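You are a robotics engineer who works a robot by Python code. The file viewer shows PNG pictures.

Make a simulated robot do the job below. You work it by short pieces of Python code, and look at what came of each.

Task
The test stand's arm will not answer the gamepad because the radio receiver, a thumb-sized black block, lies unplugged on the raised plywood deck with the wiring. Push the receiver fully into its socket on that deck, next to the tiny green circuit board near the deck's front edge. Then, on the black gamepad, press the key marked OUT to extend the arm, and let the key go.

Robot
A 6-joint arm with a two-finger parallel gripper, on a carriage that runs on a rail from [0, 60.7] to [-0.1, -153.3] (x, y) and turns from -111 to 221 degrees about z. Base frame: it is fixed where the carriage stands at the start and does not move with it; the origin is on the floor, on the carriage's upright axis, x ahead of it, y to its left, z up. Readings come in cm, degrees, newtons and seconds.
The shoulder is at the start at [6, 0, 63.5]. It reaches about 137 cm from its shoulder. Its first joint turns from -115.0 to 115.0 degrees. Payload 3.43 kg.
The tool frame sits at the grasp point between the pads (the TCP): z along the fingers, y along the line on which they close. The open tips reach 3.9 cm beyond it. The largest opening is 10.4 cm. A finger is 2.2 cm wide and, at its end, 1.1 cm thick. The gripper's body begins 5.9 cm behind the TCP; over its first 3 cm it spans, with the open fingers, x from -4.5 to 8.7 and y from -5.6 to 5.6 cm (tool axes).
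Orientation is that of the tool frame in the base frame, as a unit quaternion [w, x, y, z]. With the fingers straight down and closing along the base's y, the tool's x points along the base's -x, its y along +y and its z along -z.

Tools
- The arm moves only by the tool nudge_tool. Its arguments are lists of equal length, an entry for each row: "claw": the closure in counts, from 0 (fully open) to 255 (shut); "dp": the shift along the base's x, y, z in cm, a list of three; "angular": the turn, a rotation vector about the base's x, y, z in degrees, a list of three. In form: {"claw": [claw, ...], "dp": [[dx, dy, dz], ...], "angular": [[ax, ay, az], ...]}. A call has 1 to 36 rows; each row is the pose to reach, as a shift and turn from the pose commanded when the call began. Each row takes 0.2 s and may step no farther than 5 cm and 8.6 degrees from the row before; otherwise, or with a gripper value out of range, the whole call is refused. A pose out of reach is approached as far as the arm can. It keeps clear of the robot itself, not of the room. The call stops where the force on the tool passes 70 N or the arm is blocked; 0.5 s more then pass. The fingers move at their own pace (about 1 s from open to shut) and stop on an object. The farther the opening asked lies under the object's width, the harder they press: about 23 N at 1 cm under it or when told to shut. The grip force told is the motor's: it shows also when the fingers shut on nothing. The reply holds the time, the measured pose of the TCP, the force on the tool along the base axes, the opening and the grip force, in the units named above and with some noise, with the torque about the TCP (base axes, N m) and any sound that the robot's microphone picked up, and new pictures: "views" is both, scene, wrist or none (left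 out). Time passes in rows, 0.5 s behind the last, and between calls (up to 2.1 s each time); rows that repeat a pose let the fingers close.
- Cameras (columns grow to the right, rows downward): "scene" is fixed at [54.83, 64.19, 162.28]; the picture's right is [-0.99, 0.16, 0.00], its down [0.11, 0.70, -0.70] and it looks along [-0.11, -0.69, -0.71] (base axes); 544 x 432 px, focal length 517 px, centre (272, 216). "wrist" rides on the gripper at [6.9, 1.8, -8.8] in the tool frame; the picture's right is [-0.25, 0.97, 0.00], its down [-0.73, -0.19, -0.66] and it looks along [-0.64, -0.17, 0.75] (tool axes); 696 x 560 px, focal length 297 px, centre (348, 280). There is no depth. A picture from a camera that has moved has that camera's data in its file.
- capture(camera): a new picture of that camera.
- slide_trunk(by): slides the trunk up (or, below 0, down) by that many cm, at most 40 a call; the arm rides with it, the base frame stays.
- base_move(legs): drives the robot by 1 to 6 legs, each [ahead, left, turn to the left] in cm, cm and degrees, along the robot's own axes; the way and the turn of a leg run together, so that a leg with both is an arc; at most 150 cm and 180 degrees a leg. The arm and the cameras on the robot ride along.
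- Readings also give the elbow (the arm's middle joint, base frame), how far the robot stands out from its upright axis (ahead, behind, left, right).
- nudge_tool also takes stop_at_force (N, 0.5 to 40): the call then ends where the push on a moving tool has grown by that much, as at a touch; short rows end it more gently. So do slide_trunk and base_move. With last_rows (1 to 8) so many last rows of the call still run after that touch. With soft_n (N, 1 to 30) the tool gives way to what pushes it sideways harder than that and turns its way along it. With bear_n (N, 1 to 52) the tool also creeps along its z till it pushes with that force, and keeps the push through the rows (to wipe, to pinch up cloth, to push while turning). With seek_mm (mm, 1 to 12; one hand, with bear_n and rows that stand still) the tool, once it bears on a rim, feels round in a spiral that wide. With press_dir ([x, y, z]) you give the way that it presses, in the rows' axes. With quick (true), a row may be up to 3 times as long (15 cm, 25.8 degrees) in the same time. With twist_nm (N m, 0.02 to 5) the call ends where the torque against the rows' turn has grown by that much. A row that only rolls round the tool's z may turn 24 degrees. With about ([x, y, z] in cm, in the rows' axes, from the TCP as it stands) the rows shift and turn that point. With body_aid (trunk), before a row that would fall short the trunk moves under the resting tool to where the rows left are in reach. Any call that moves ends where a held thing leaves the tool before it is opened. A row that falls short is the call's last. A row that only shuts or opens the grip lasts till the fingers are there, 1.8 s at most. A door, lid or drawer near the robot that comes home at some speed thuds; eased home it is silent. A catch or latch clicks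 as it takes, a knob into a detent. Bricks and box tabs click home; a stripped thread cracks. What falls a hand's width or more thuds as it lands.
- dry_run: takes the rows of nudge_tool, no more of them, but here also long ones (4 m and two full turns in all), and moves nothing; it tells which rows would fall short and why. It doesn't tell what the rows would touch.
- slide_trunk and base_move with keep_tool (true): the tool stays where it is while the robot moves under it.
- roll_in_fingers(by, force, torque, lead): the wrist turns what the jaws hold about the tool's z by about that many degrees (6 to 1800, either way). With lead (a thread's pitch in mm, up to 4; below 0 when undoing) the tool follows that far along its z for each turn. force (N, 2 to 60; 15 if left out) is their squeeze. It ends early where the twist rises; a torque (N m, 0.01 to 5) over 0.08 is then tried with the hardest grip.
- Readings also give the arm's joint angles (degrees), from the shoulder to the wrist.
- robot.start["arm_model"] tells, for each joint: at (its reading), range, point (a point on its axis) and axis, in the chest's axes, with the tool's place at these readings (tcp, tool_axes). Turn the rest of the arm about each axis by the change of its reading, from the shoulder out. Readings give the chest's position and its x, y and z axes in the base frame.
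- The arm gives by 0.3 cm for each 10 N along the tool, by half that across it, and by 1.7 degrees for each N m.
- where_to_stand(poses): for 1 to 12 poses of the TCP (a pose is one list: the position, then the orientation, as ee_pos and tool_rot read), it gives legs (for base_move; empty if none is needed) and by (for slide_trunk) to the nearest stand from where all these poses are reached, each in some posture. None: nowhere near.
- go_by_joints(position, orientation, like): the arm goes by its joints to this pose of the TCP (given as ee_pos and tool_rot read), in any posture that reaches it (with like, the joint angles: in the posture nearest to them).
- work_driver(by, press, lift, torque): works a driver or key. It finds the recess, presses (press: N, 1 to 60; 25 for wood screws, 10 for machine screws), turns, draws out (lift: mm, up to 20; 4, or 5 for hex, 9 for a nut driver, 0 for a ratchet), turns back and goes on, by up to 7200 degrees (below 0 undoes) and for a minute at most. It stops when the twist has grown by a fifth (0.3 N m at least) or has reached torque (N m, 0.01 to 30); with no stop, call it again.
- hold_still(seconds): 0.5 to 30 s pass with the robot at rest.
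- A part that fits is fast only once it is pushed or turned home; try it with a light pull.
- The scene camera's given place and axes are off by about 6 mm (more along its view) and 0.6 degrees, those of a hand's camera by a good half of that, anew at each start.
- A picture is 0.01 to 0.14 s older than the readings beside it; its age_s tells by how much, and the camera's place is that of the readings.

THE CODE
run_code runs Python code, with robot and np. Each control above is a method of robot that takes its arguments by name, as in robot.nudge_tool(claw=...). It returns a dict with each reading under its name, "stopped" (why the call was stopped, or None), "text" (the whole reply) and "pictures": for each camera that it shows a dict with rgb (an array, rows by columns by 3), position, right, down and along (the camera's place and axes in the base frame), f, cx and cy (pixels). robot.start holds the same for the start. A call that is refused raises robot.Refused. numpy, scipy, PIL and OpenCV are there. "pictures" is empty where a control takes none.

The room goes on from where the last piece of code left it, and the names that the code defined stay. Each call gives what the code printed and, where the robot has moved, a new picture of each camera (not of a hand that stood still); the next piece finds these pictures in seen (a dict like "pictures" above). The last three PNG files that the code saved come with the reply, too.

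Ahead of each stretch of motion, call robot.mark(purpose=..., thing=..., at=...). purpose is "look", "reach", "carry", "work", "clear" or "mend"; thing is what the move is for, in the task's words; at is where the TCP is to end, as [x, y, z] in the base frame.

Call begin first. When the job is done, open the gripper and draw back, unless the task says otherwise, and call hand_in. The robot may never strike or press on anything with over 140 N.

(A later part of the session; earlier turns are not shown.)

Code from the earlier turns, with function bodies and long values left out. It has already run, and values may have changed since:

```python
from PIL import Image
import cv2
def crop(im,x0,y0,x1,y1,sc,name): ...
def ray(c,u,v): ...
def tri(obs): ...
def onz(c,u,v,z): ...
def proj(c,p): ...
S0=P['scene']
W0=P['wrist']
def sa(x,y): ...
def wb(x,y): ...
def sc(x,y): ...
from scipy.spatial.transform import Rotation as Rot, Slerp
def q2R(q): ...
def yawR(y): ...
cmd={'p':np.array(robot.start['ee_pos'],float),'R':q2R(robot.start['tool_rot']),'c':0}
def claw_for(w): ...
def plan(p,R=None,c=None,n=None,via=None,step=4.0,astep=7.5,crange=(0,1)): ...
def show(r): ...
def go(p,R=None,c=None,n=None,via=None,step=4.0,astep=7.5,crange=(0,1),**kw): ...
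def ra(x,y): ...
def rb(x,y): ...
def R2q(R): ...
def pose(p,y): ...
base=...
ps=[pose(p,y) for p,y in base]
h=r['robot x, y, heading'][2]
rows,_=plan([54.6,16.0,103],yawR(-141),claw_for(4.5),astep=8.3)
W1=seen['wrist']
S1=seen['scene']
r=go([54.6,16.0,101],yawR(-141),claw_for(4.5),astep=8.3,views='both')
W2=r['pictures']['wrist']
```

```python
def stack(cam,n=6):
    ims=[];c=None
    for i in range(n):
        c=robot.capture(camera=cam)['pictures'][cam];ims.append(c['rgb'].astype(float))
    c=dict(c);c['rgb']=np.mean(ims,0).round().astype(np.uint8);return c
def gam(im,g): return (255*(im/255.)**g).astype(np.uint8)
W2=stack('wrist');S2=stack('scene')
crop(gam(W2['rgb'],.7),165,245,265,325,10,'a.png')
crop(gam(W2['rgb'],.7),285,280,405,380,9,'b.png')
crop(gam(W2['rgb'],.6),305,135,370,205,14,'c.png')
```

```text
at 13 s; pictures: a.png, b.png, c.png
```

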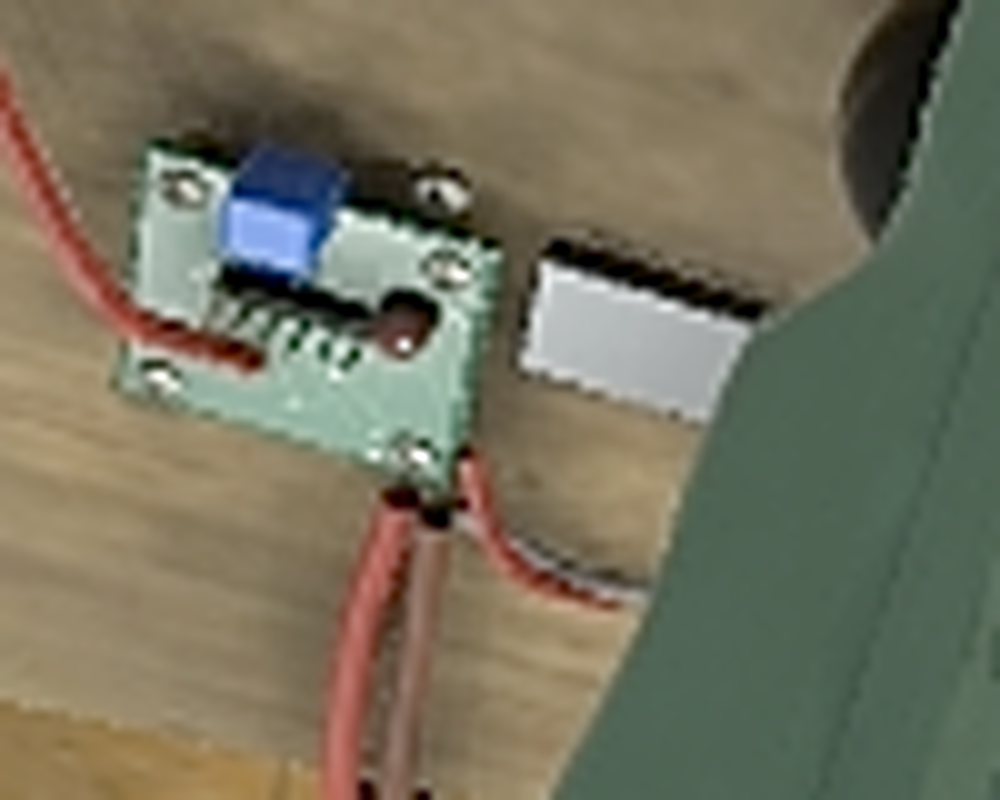

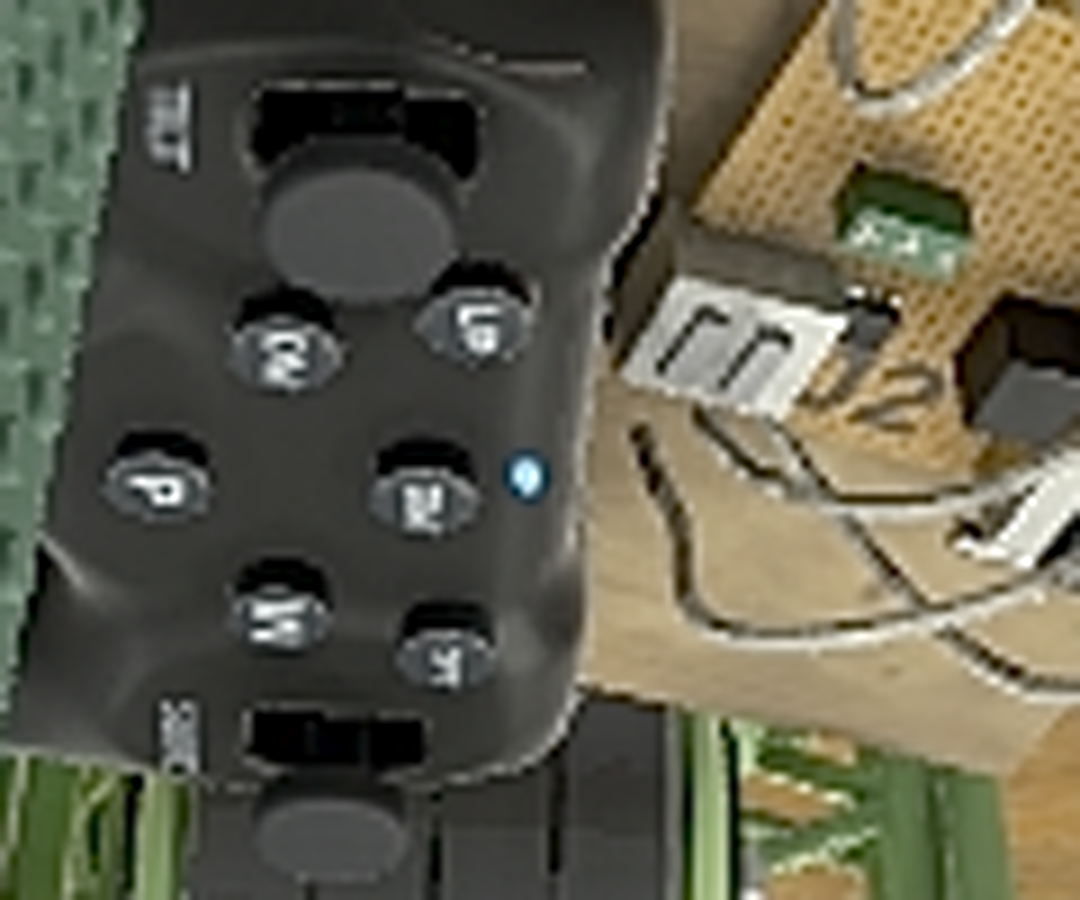

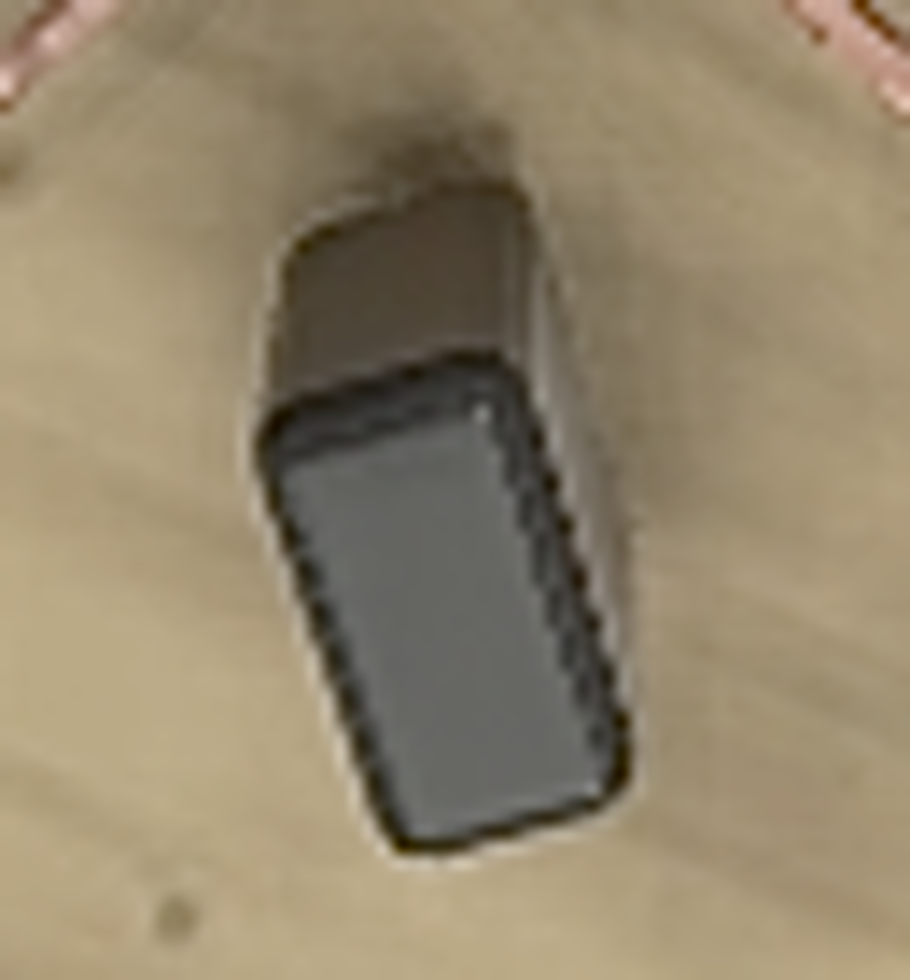

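```python
crop(gam(S2['rgb'],.6),290,320,400,432,9,'a.png')
crop(gam(S2['rgb'],.5),205,305,250,345,20,'b.png')
crop(gam(W2['rgb'],.8),0,100,300,420,3.5,'c.png')
def wa(x,y): return (165+x/10-.45,245+y/10-.45)
print('slab',tri([(S0,*rb(280,405)),(W2,*wa(542,262))]),tri([(S0,*rb(412,385)),(W2,*wa(522,365))]))
print('board',tri([(S0,*rb(320,460)),(W2,*wa(447,268))]),tri([(S0,*rb(570,425)),(W2,*wa(413,455))]),tri([(S0,*rb(628,635)),(W2,*wa(160,378))]),tri([(S0,*rb(372,675)),(W2,*wa(183,188))]))
def wc(x,y): return (305+x/14-.464,135+y/14-.464)
for a,b in [((205,372),(510,345)),((388,198),(642,790)),((485,275),(395,865)),((312,440),(250,425))]:
    print('rec',tri([(S0,*ra(*a)),(W2,*wc(*b))]))
print('rec bottom',tri([(S0,*ra(320,620)),(W2,*wc(285,235))]),tri([(S0,*ra(228,545)),(W2,*wc(522,170))]))
print('spot',tri([(S0,*ra(765,487)),(W2,*wc(177,917))]))
```

```text
slab (array([40.64, 22.77, 88.23]), [0.28, 0.28]) (array([39.28, 22.76, 88.25]), [0.29, 0.29])
board (array([40.41, 23.53, 88.42]), [0.29, 0.29]) (array([37.86, 23.53, 88.42]), [0.31, 0.31]) (array([37.84, 25.83, 88.35]), [0.3, 0.3]) (array([40.38, 25.83, 88.34]), [0.33, 0.33])
rec (array([55.42, 16.84, 90.64]), [0.4, 0.4])
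rec (array([53.84, 15.52, 90.87]), [0.39, 0.39])
rec (array([53.12, 16.48, 91.05]), [0.42, 0.42])
rec (array([54.66, 17.76, 90.84]), [0.37, 0.37])
rec bottom (array([54.7 , 17.75, 88.2 ]), [0.43, 0.43]) (array([55.39, 16.78, 87.95]), [0.42, 0.42])
spot (array([51.01, 17.  , 88.14]), [0.4, 0.4])
at 13 s; pictures: a.png, b.png, c.png
```

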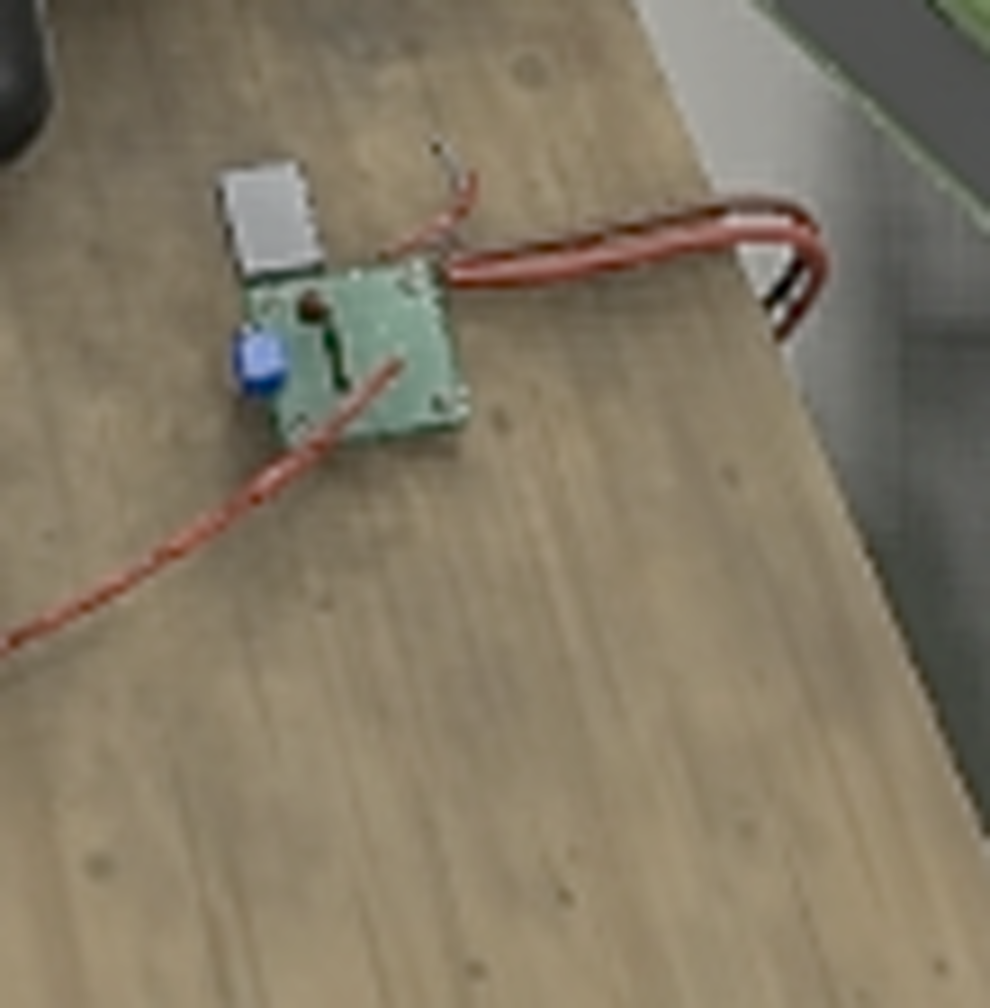

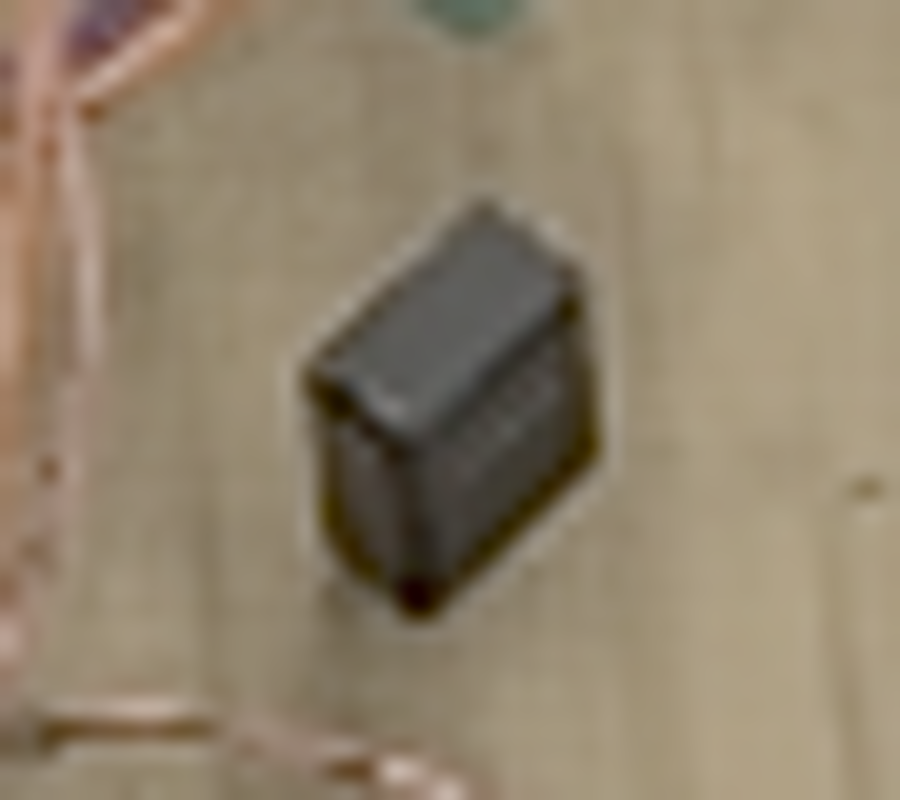

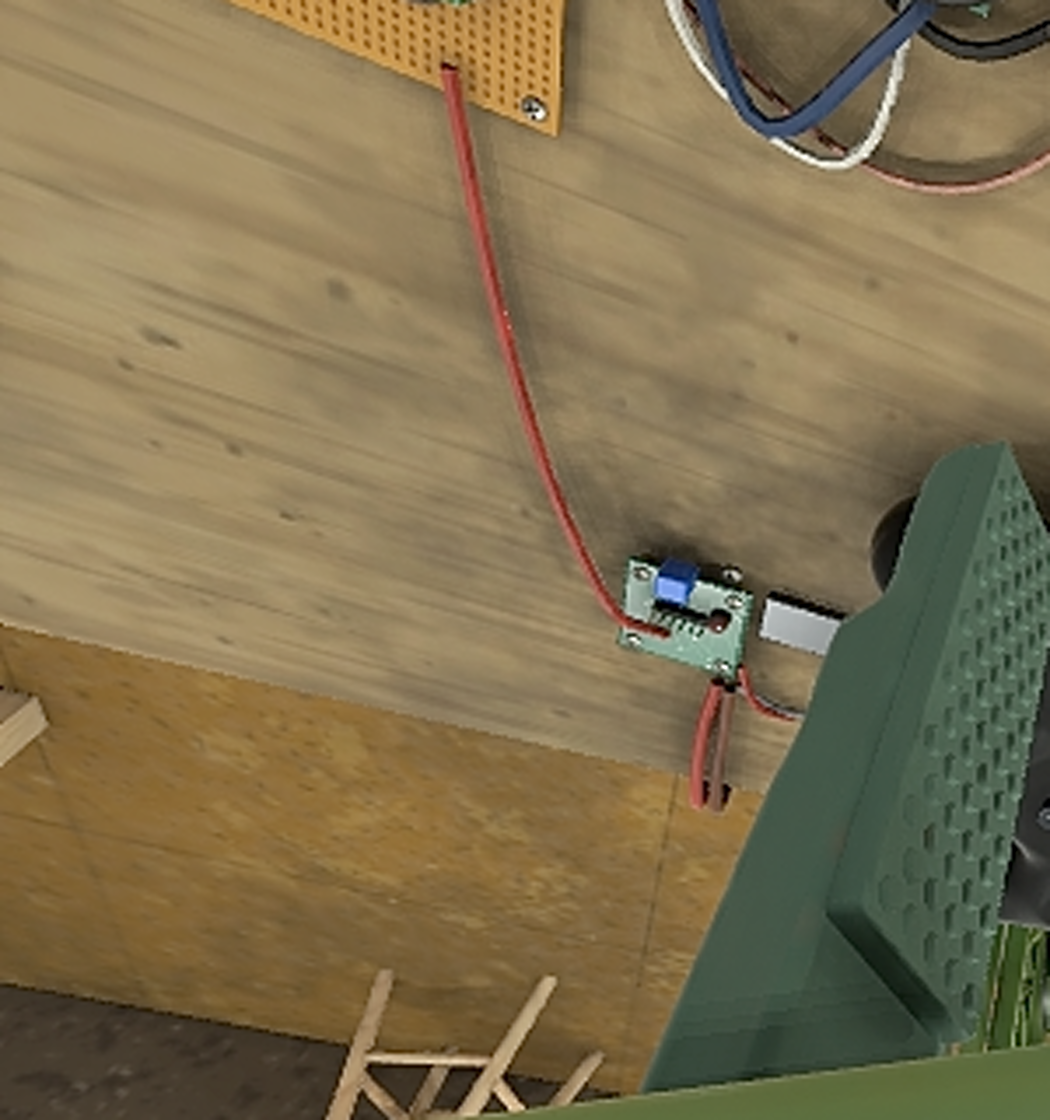

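```python
def ortho(c,z,x0,x1,y0,y1,ppc):
    # rows: x decreasing downward, cols: y decreasing to the right
    xs=x1-(np.arange(int((x1-x0)*ppc))+.5)/ppc; ys=y1-(np.arange(int((y1-y0)*ppc))+.5)/ppc
    X,Y=np.meshgrid(xs,ys,indexing='ij')
    q=np.stack([X,Y,np.full_like(X,z)],-1)-c['position']
    d=q@c['along'];u=c['cx']+c['f']*(q@c['right'])/d;v=c['cy']+c['f']*(q@c['down'])/d
    u[d<=0]=-100
    return cv2.remap(c['rgb'],u.astype(np.float32),v.astype(np.float32),cv2.INTER_CUBIC)
for n,c in (('a',S0),('b',W2),('c',W1)):
    Image.fromarray(gam(ortho(c,87.3,28,90,-5,55,16),.75)).save(n+'.png')
for c in (S0,S1,S2): print(c['rgb'][341:347,318:323].mean((0,1)),c['rgb'][325:330,335:345].mean((0,1)))
```

```text
[63.13333333 64.36666667 64.33333333] [81.68 70.2  49.18]
[84.06666667 85.96666667 86.46666667] [84.64 72.4  51.12]
[116.13333333 118.96666667 119.76666667] [86.6  74.04 52.22]
at 13 s; pictures: a.png, b.png, c.png
```

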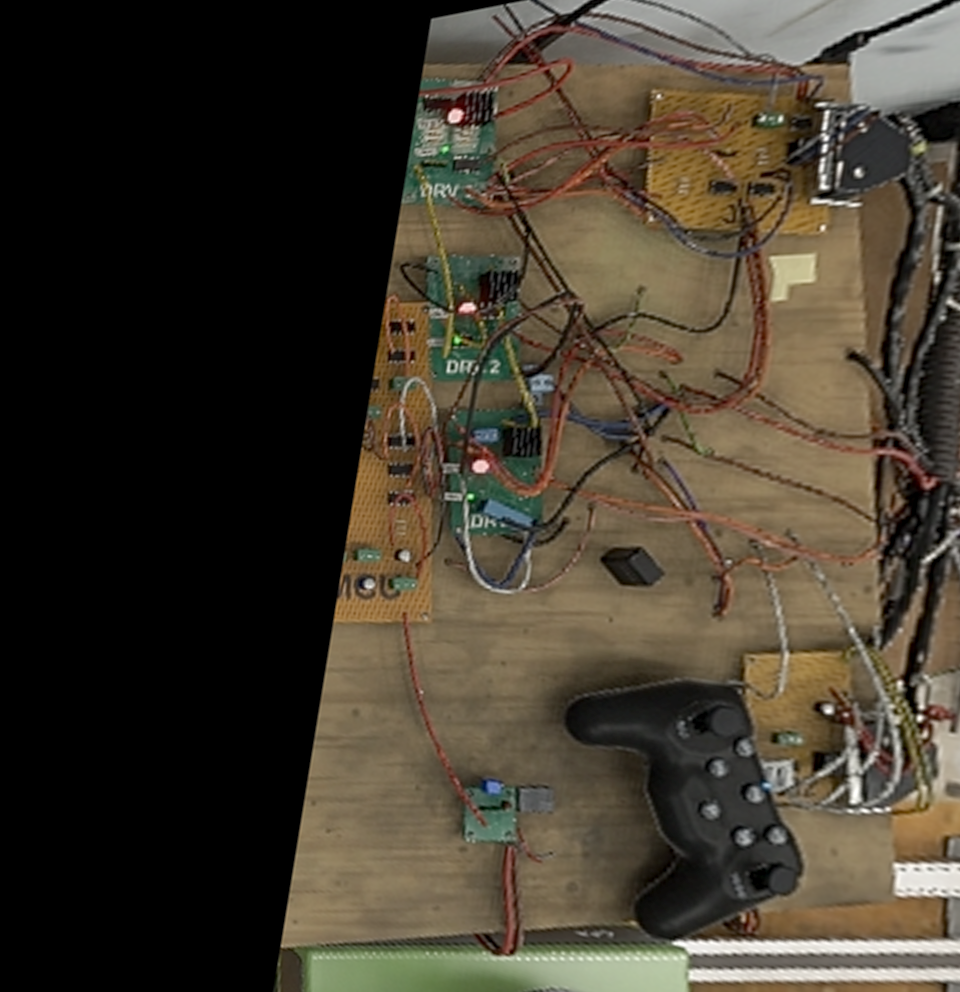

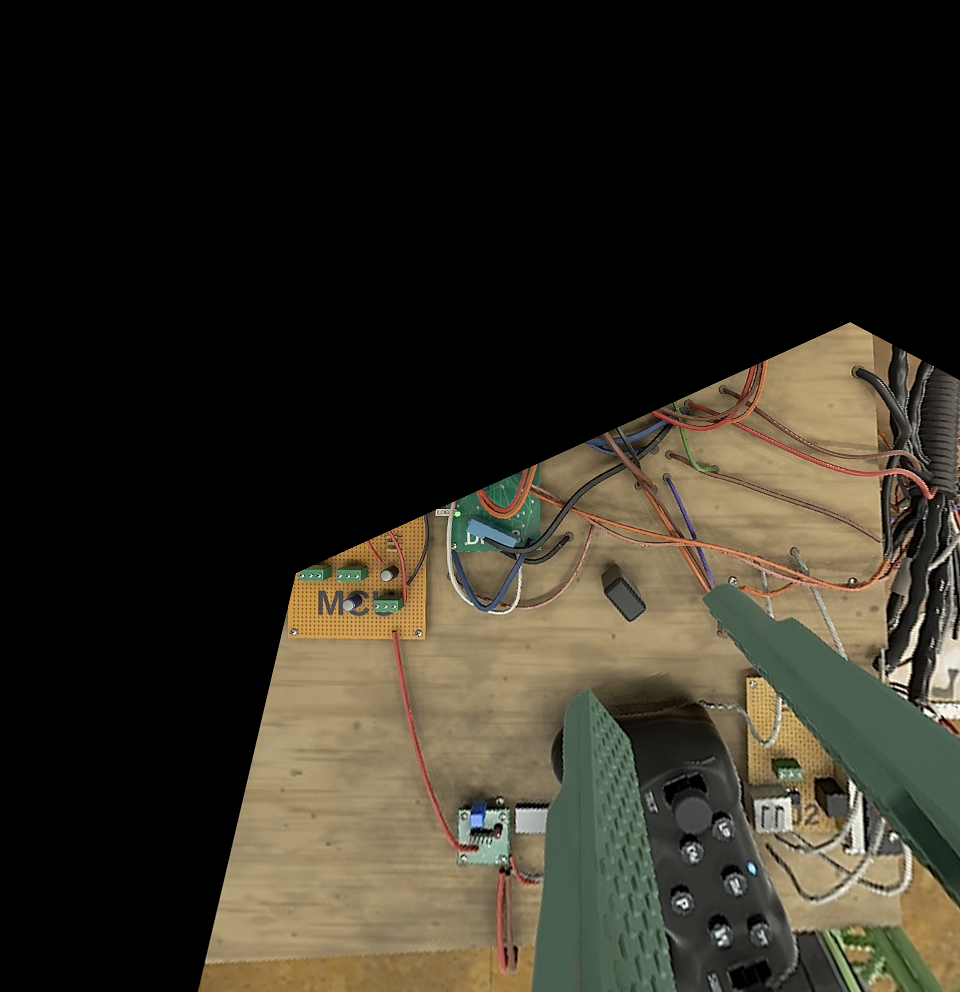

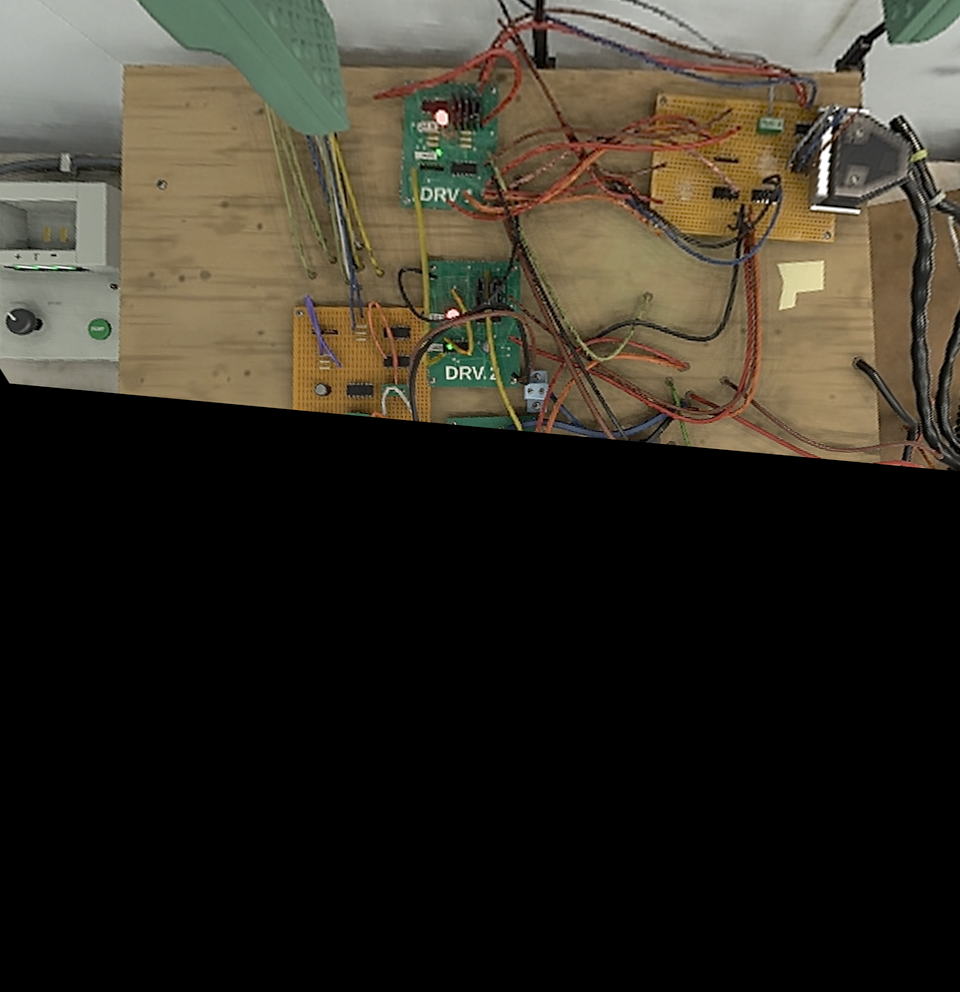

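```python
def mark(c,pts,box,sc,name,g=.7):
    x0,y0,x1,y1=box
    im=cv2.resize(gam(c['rgb'],g)[y0:y1,x0:x1],None,fx=sc,fy=sc,interpolation=cv2.INTER_CUBIC).copy()
    for p in pts:
        u,v=proj(c,p);cv2.circle(im,(int((u-x0+.5)*sc),int((v-y0+.5)*sc)),3,(255,0,0),-1)
    Image.fromarray(im).save(name)
def tips(p,R,w): return [np.array(p)+R.apply([sx*1.1,sy*(w/2+t),3.9]) for sx in(-1,1) for sy in(-1,1) for t in (0,1.1)]
p2=np.array(r['ee_pos']);R2=q2R(r['tool_rot'])
mark(W2,tips(p2,R2,4.52),(240,180,460,300),5,'a.png')
mark(W0,tips(robot.start['ee_pos'],q2R(robot.start['tool_rot']),10.4),(190,150,540,300),3,'b.png')
mark(S2,tips(p2,R2,4.52),(180,245,260,320),12,'c.png')
```

```text
at 13 s; pictures: a.png, b.png, c.png
```

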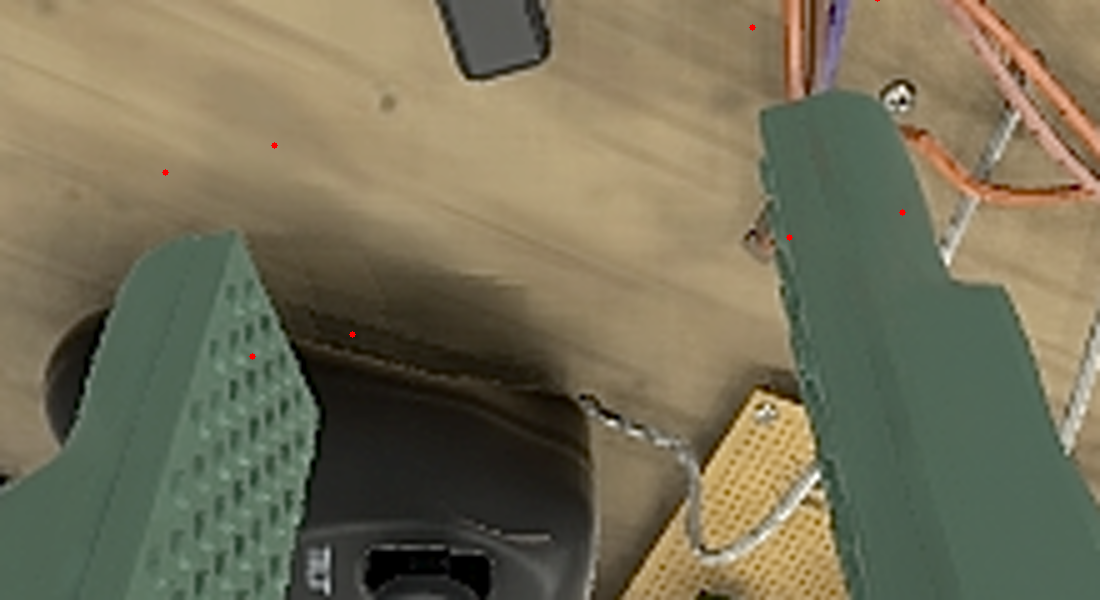

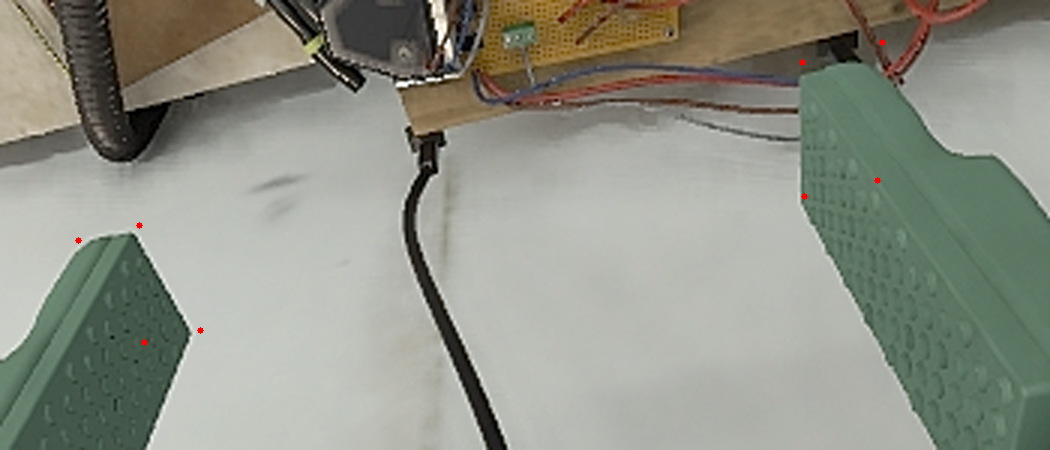

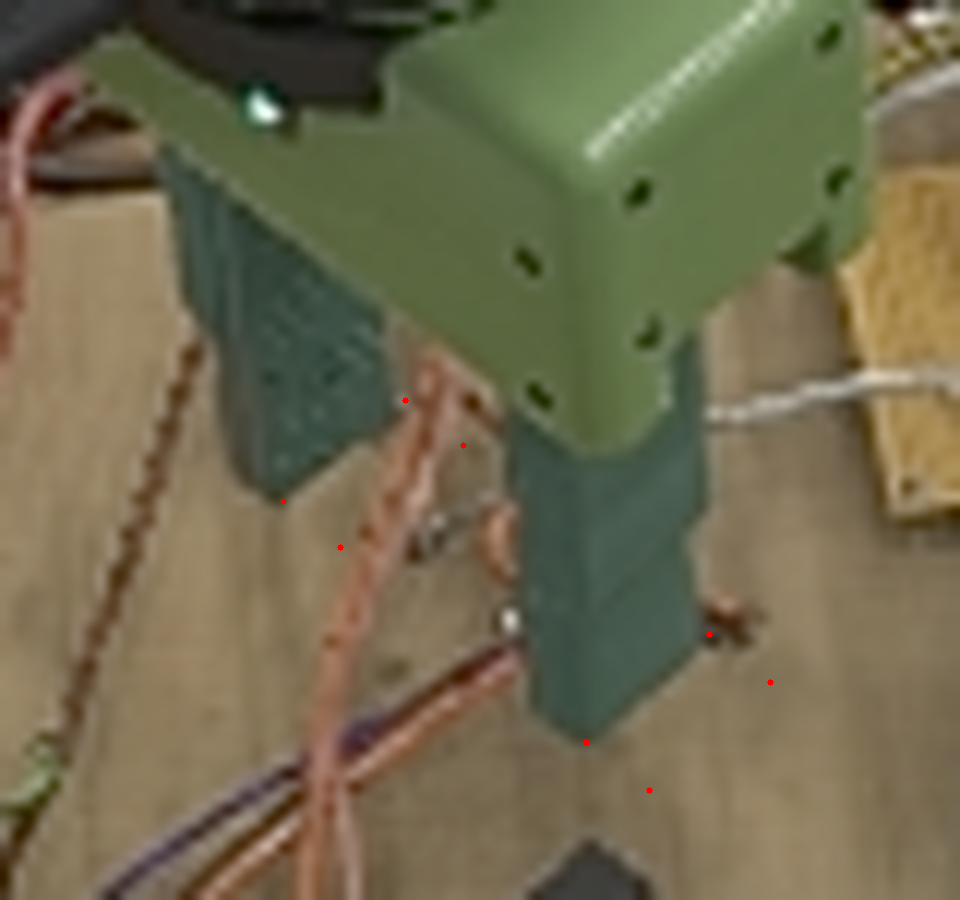

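```python
from scipy.optimize import least_squares
box=(28,90,-5,55,16);zo=87.3
def o2w(col,row): return np.array([90-(row+.5)/16,55-(col+.5)/16,zo])
def projf(c,p):
    q=np.array(p)-c['position'];z=q@c['along']
    return np.array([c['cx']+c['f']*(q@c['right'])/z,c['cy']+c['f']*(q@c['down'])/z])
cams={'S':S0,'W0':W0,'W1':W1,'W2':W2}
O={k:cv2.GaussianBlur(cv2.cvtColor(ortho(c,zo,*box),cv2.COLOR_RGB2GRAY).astype(np.float32),(0,0),1.6 if k=='W2' else .8) for k,c in cams.items()}
def refine(k0,p0,k1,p1,h=8,s=5):
    T=O[k0][p0[1]-h:p0[1]+h+1,p0[0]-h:p0[0]+h+1];I=O[k1][p1[1]-h-s:p1[1]+h+s+1,p1[0]-h-s:p1[0]+h+s+1]
    m=cv2.matchTemplate(I,T,cv2.TM_CCOEFF_NORMED);m2=cv2.resize(m,None,fx=8,fy=8,interpolation=cv2.INTER_CUBIC)
    j,i=np.unravel_index(m2.argmax(),m2.shape)
    return (p1[0]-s+(i+.5)/8-.5,p1[1]-s+(j+.5)/8-.5),m.max()
feats=[ # name, on deck?, {cam: ortho px}
('mcuscrew',0,{'W2':(419,633),'S':(425,616)}),
('holeblack',1,{'W2':(568,537),'S':(567,522)}),
('holebrown',1,{'W2':(670,455),'S':(666,438)}),
('holebrown2',1,{'W2':(723,389),'S':(719,374),'W1':(724,380)}),
('blackend',1,{'W2':(857,371),'S':(851,354),'W1':(857,362)}),
('j2screw',0,{'W2':(753,684),'S':(749,661)}),
('gled3',0,{'W2':(458,514),'S':(471,496)}),
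('note1',1,{'W1':(779,264),'S':(771,257)}),
('note2',1,{'W1':(823,260),'S':(815,254)}),
('note3',1,{'W1':(824,288),'S':(816,282)}),
('note4',1,{'W1':(782,306),'S':(775,299)}),
('j1a',0,{'W1':(827,234),'S':(822,228)}),
('j1b',0,{'W1':(662,100),'S':(655,96)}),
('greenend',1,{'W1':(648,297),'S':(641,289)}),
('gled2',0,{'W1':(450,347),'S':(457,341)}),
('gled1',0,{'W1':(439,153),'S':(444,149)}),
]
obs=[]
for n,d,o in feats:
    ks=list(o);k0=ks[0];oo={k0:projf(cams[k0],o2w(*o[k0]))};sc_=[]
    for k in ks[1:]:
        p,m=refine(k0,o[k0],k,o[k],h=7,s=3);sc_.append((k,np.round(np.array(p)-o[k],1).tolist(),round(float(m),2)))
        if m<.6:p=o[k]
        oo[k]=projf(cams[k],o2w(*p))
    print(n,sc_);obs.append((n,d,oo))
def sb(x,y): return (260+x/10-.45,255+y/10-.45)
def wb2(x,y): return (285+x/9-.444,280+y/9-.444)
obs+=[('spot',1,{'S':ra(765,487),'W2':wc(177,917)}),
('b1',0,{'S':rb(320,460),'W2':wa(447,268)}),('b2',0,{'S':rb(570,425),'W2':wa(413,455)}),('b3',0,{'S':rb(628,635),'W2':wa(160,378)}),('b4',0,{'S':rb(372,675),'W2':wa(183,188)}),
('slab1',0,{'S':rb(280,405),'W2':wa(542,262)}),('slab2',0,{'S':rb(412,385),'W2':wa(522,365)}),
('blue',0,{'S':sb(377,211),'W2':wb2(526,477)}),
('kUP',0,{'S':sb(263,285),'W2':wb2(474,326)}),('kDN',0,{'S':sb(349,348),'W2':wb2(286,358)}),('kP',0,{'S':sb(502,350),'W2':wb2(158,488)}),
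('kRL',0,{'S':sb(413,237),'W2':wb2(425,503)}),('kIN',0,{'S':sb(566,246),'W2':wb2(279,617)}),('kOUT',0,{'S':sb(536,160),'W2':wb2(445,659)})]
for a,b,n in [((205,372),(510,345),'r1'),((388,198),(642,790),'r2'),((485,275),(395,865),'r3'),((312,440),(250,425),'r4')]:
    obs.append((n,0,{'S':ra(*a),'W2':wc(*b)}))
for n,a,b in [('n1',(464,181),(135,351)),('n2',(515,177),(117,291)),('j1a0',(418,179),(143,400)),('j1b0',(143,458),(466,565)),('ge0',(515,434),(446,168))]:
    obs.append((n,1 if n in('n1','n2','ge0') else 0,{'S':sa(*a),'W0':wb(*b)}))
# tool frames for the wrist pictures, from the camera poses
def camR(c): return np.stack([c['right'],c['down'],c['along']],1)
Rt0=q2R(robot.start['tool_rot']).as_matrix();Rtc=Rt0.T@camR(W0);ptc=Rt0.T@(W0['position']-np.array(robot.start['ee_pos']))
print(ptc,Rtc)
def toolof(c):
    R=camR(c)@Rtc.T;return c['position']-R@ptc,R
def corr(c,x):
    R=camR(c);R2_=R@Rot.from_rotvec(x[3:6],degrees=True).as_matrix();c=dict(c)
    c['position']=c['position']+R@x[:3];c['right'],c['down'],c['along']=R2_.T;return c
def f3(x,y): return (190+x/3-.33,150+y/3-.33)
def f5(x,y): return (240+x/5-.4,180+y/5-.4)
def f12(x,y): return (180+x/12-.46,245+y/12-.46)
fo=[('W0','W0',(1.1,-5.2),'o',f3(133,233)),('W0','W0',(-1.1,-5.2),'o',f3(190,333)),('W0','W0',(1.1,5.2),'o',f3(800,75)),('W0','W0',(-1.1,5.2),'o',f3(802,205)),
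('W2','W2',(1.1,-2.26),'h',f5(236,230)),('W2','W2',(-1.1,-2.26),'h',f5(320,412)),('W2','W2',(1.1,2.26),'h',f5(760,112)),
('S','W2',(1.1,2.26),'h',f12(275,503)),('S','W2',(-1.1,2.26),'h',f12(398,415)),('S','W2',(1.1,-3.3),'h',f12(585,745)),('S','W2',(-1.1,-3.3),'h',f12(700,650))]
def solve(obs,fo,cams):
    X0=np.array([tri([(cams[k],*p) for k,p in o.items()])[0] for n,d,o in obs])
    def res(x):
        cc={k:corr(c,x[:6] if k[0]=='S' else x[6:12]) for k,c in cams.items()}
        X=x[14:].reshape(-1,3);out=[x[:3]/.6,x[3:6]/.6,x[6:9]/.3,x[9:12]/.35]
        for (n,d,o),p in zip(obs,X):
            for k,uv in o.items(): out.append((projf(cc[k],p)-uv)/(.5 if k=='S' else .8))
            if d: out.append([(p[2]-x[12])/.1])
        for k,kt,xy,t,uv in fo:
            pt,Rt=toolof(cams[kt]);p=pt+Rt@np.array([*xy,3.9 if t=='o' else x[13]])
            out.append((projf(cc[k],p)-uv)/(.8 if k=='S' else 1.2))
        return np.concatenate(out)
    s=least_squares(res,np.r_[np.zeros(12),87.3,2.8,X0.ravel()],loss='soft_l1')
    cov=np.linalg.inv(s.jac.T@s.jac);print('params',s.x[:14].round(2),'\nsd',np.sqrt(np.diag(cov))[:14].round(2),'rms',np.sqrt(np.mean(s.fun**2)))
    print('finger res',s.fun[-2*len(fo):].round(1))
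    return s.x,{n:p.round(2) for (n,d,o),p in zip(obs,s.x[14:].reshape(-1,3))}
xs,pts=solve(obs,fo,cams)
for k,v in pts.items():print(k,v)
```

```text
mcuscrew [('S', [0.2, -0.3], 0.72)]
holeblack [('S', [-0.3, -0.4], 0.94)]
holebrown [('S', [-1.4, 0.3], 0.95)]
holebrown2 [('S', [-2.3, -2.3], 0.92), ('W1', [-0.4, -0.4], 0.92)]
blackend [('S', [-1.7, -0.4], 0.96), ('W1', [0.6, 0.6], 0.97)]
j2screw [('S', [1.4, -1.6], 0.83)]
gled3 [('S', [0.6, 0.6], 0.85)]
note1 [('S', [-0.6, -0.3], 0.98)]
note2 [('S', [-0.4, -1.4], 0.96)]
note3 [('S', [-0.4, -1.6], 0.96)]
note4 [('S', [-1.4, -0.7], 0.96)]
j1a [('S', [-3.3, 3.3], 0.16)]
j1b [('S', [-1.9, 3.3], 0.36)]
greenend [('S', [1.3, 1.6], 0.77)]
gled2 [('S', [0.4, -0.4], 0.84)]
gled1 [('S', [2.1, 0.4], 0.61)]
[ 6.9         1.88255622 -8.72378256] [[-0.2521     -0.7301     -0.6352    ]
 [ 0.96769766 -0.19171222 -0.16389067]
 [-0.0021354  -0.65591789  0.75482929]]
params [ 8.800e-01  1.700e-01 -2.900e-01  2.500e-01  0.000e+00  2.000e-01
  1.000e-02 -1.000e-02  9.000e-02  5.900e-01  3.600e-01 -3.500e-01
  8.716e+01  2.790e+00] 
sd [0.35 0.38 0.47 0.25 0.26 0.19 0.07 0.06 0.08 0.14 0.24 0.14 0.2  0.1 ] rms 0.3904419258784525
finger res [-0.3 -0.6  0.8  1.3 -0.5 -0.5 -0.5  0.7  0.6 -0.4  0.7  1.6 -1.2 -0.5
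  0.1  0.5  0.2 -0.9 -0.4  0.3  0.5 -1.2]
mcuscrew [50.71 28.54 87.62]
holeblack [56.58 19.47 87.2 ]
holebrown [61.76 13.15 87.15]
holebrown2 [65.94  9.84 87.13]
blackend [67.12  1.47 87.16]
j2screw [47.91  8.2  87.73]
gled3 [58.11 26.   88.34]
note1 [73.22  6.45 87.16]
note2 [73.48  3.69 87.17]
note3 [71.73  3.62 87.16]
note4 [70.6   6.24 87.15]
j1a [74.89  3.73 87.81]
j1b [83.26 13.87 87.37]
greenend [71.09 14.59 87.17]
gled2 [67.78 26.77 88.19]
gled1 [79.58 27.5  88.3 ]
spot [50.44 16.63 87.15]
b1 [39.62 23.34 87.57]
b2 [37.   23.32 87.53]
b3 [37.02 25.7  87.53]
b4 [39.62 25.71 87.56]
slab1 [39.85 22.57 87.36]
slab2 [38.46 22.54 87.35]
blue [40.71  9.95 91.19]
kUP [43.03 11.54 91.59]
kDN [41.83 13.06 91.59]
kP [39.29 13.51 91.52]
kRL [40.28 10.91 91.56]
kIN [37.73 11.56 91.53]
kOUT [37.83  9.62 91.55]
r1 [54.99 16.51 89.8 ]
r2 [53.29 15.04 89.79]
r3 [52.55 16.06 90.05]
r4 [54.21 17.48 90.03]
n1 [73.47  3.74 87.19]
n2 [71.68  3.75 87.16]
j1a0 [74.93  3.68 87.65]
j1b0 [83.16 13.94 87.74]
ge0 [71.18 14.69 87.18]
at 13 s; pictures: none, as the robot has not moved
```

```python
def CW(c): return corr(c,xs[6:12])
def CS(c): return corr(c,xs[:6])
q=np.array([onz(CW(W2),*wc(*b),89.95) for b in [(510,345),(642,790),(395,865),(250,425)]]);print(q,q.mean(0))
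robot.mark(purpose="reach",thing="radio receiver",at=[53.8,16.25,93.4])
r=go([53.78,16.25,93.4],yawR(-139.5),claw_for(2.5),step=2.2)
W3=stack('wrist',4);S3=stack('scene',4)
crop(gam(W3['rgb'],.7),270,170,430,330,6,'a.png')
crop(gam(W3['rgb'],.8),120,280,440,440,3.3,'b.png')
crop(gam(S3['rgb'],.6),190,275,270,350,12,'c.png')
```

```text
[[55.05 16.54 89.95]
 [53.36 15.08 89.95]
 [52.49 16.03 89.95]
 [54.21 17.49 89.95]] [53.7775 16.285  89.95  ]
time_s: 15.3
ee_pos: [53.85, 16.31, 93.31]
tool_rot: [-0.001, 0.938, 0.347, 0.001]
force: [0.3, 0.4, 0.3]
moment: [-0.03, 0.02, 0.02]
grip_width: 2.51
grasp_force: 0.1
joint angles: [6.2, 8.2, 0.0, 122.4, 0.1, 49.4, 161.4]
elbow: [18.39, 1.73, 141.24]
joints allow a turn about the tool's z of: [10.0, -330.0]
trunk travel left (down, up): [-35.0, 64.0]
robot x, y, heading: [-0.21, -6.08, 28.4]
stands out: [67.8, 92.6, 85.6, 156.0]
chest position: [0.01, -6.31, 73.42]
chest axes: [[0.8801, 0.4747, 0.0], [-0.4747, 0.8801, 0.0], [0.0, 0.0, 1.0]]
at 15 s; pictures: scene, wrist, a.png, b.png, c.png
```

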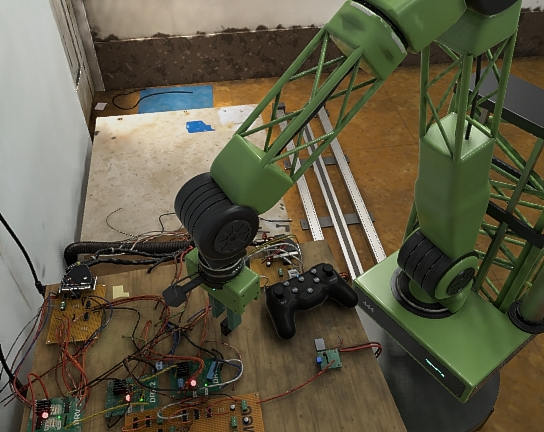

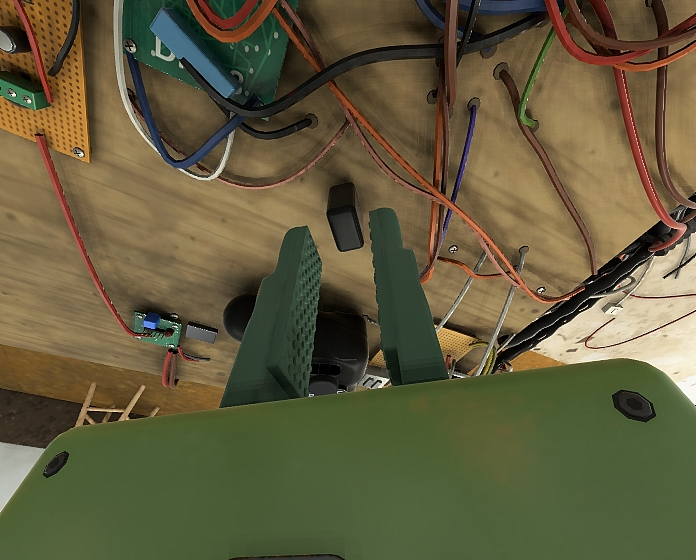

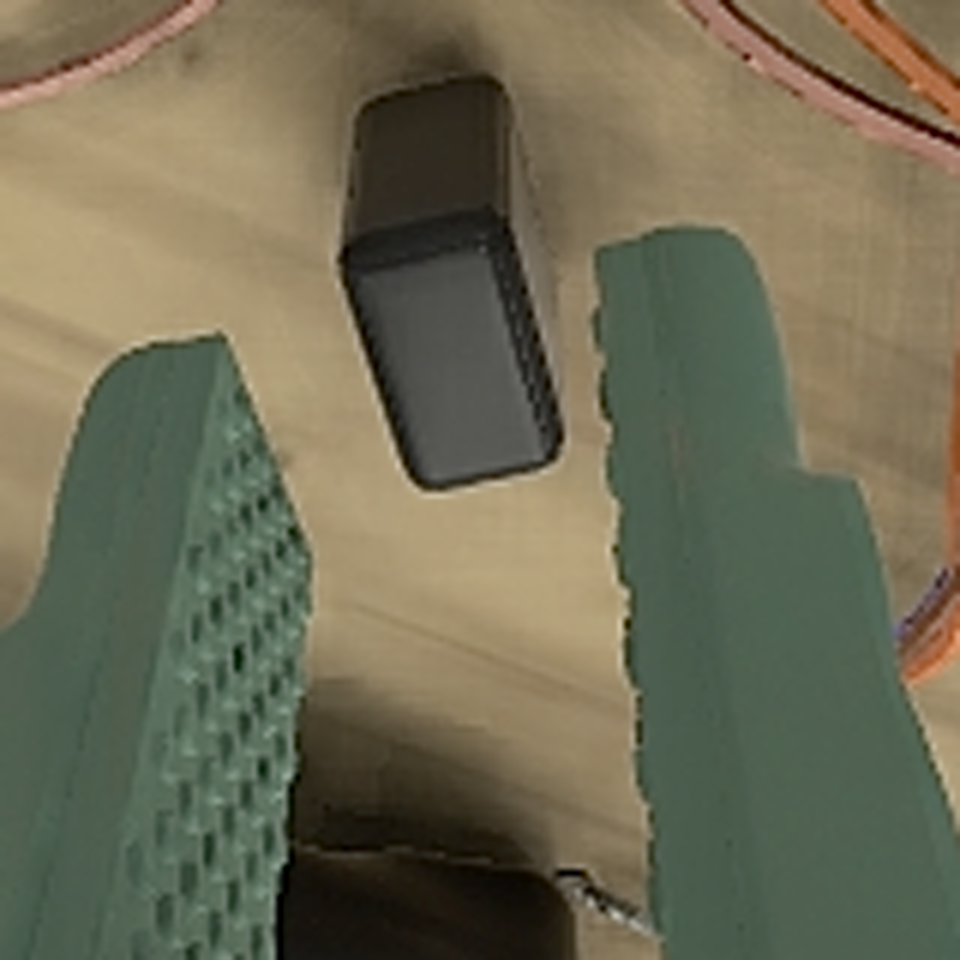

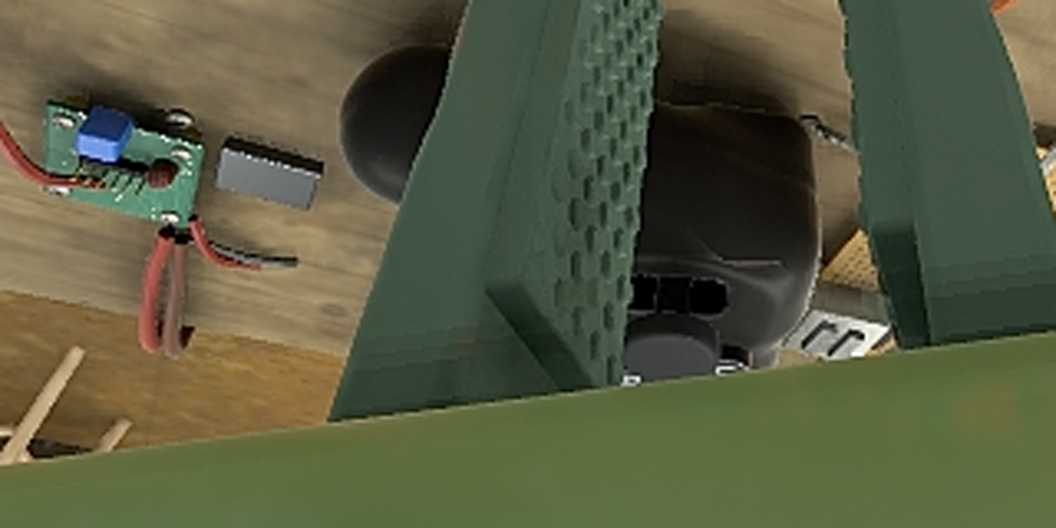

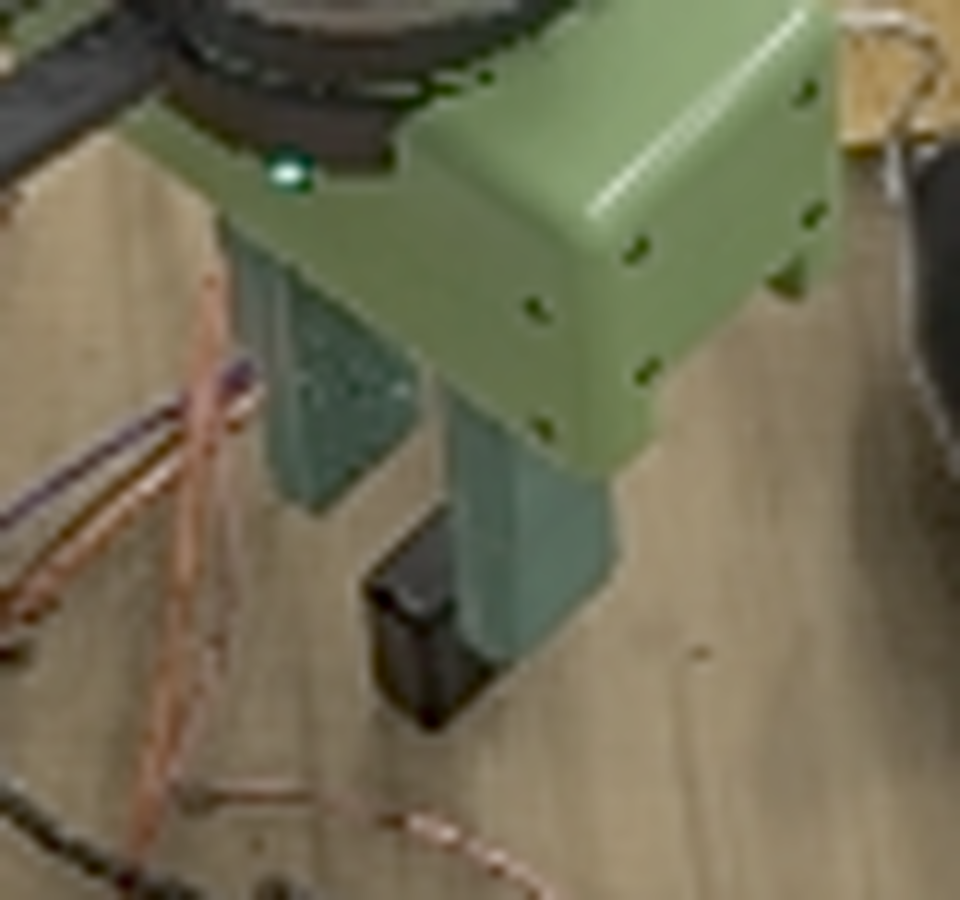

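```python
crop(gam(W3['rgb'],.55),175,310,235,360,18,'a.png')
def w3(x,y): return (270+x/6-.417,170+y/6-.417)
pt,Rt=toolof(W3);c3=CW(W3)
def on_tool_plane(c,craw,uv,axis,val):
    pt,Rt=toolof(craw);o,d=ray(c,*uv);o=Rt.T@(o-pt);d=Rt.T@d
    return (o+d*(val-o[axis])/d[axis]).round(2)
print('tips',on_tool_plane(c3,W3,w3(222,332),0,1.1),on_tool_plane(c3,W3,w3(314,555),0,-1.1),on_tool_plane(c3,W3,w3(593,248),0,1.1))
c2=CW(W2)
print('tips4.5',on_tool_plane(c2,W2,f5(236,230),0,1.1),on_tool_plane(c2,W2,f5(320,412),0,-1.1),on_tool_plane(c2,W2,f5(760,112),0,1.1))
for a,b in [((510,345),(503,205)),((642,790),(572,460)),((395,865),(415,497)),((250,425),(335,250)),((285,235),(357,103)),((522,170),(503,68))]:
    print(tri([(c2,*wc(*a)),(c3,*w3(*b))]),onz(c3,*w3(*b),89.9),onz(c3,*w3(*b),87.16))
```

```text
tips [ 1.1  -1.34  2.42] [-1.1  -1.37  2.65] [1.1  1.32 2.41]
tips4.5 [ 1.1  -2.29  2.76] [-1.1  -2.32  2.97] [1.1  2.31 2.72]
(array([55.35, 16.69, 91.  ]), [0.03, 0.03]) [54.86 16.46 89.9 ] [53.68 15.81 87.16]
(array([53.77, 15.31, 91.01]), [0.03, 0.03]) [53.11 14.92 89.9 ] [51.54 13.93 87.16]
(array([52.97, 16.22, 91.06]), [0.02, 0.02]) [52.2  15.91 89.9 ] [50.43 15.15 87.16]
(array([54.65, 17.61, 91.23]), [0.02, 0.02]) [53.97 17.42 89.9 ] [52.6  16.99 87.16]
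(array([54.85, 17.63, 89.27]), [0.02, 0.02]) [55.09 17.74 89.9 ] [53.97 17.38 87.16]
(array([55.47, 16.72, 88.96]), [0.04, 0.04]) [55.78 16.93 89.9 ] [54.81 16.39 87.16]
at 15 s; pictures: a.png
```

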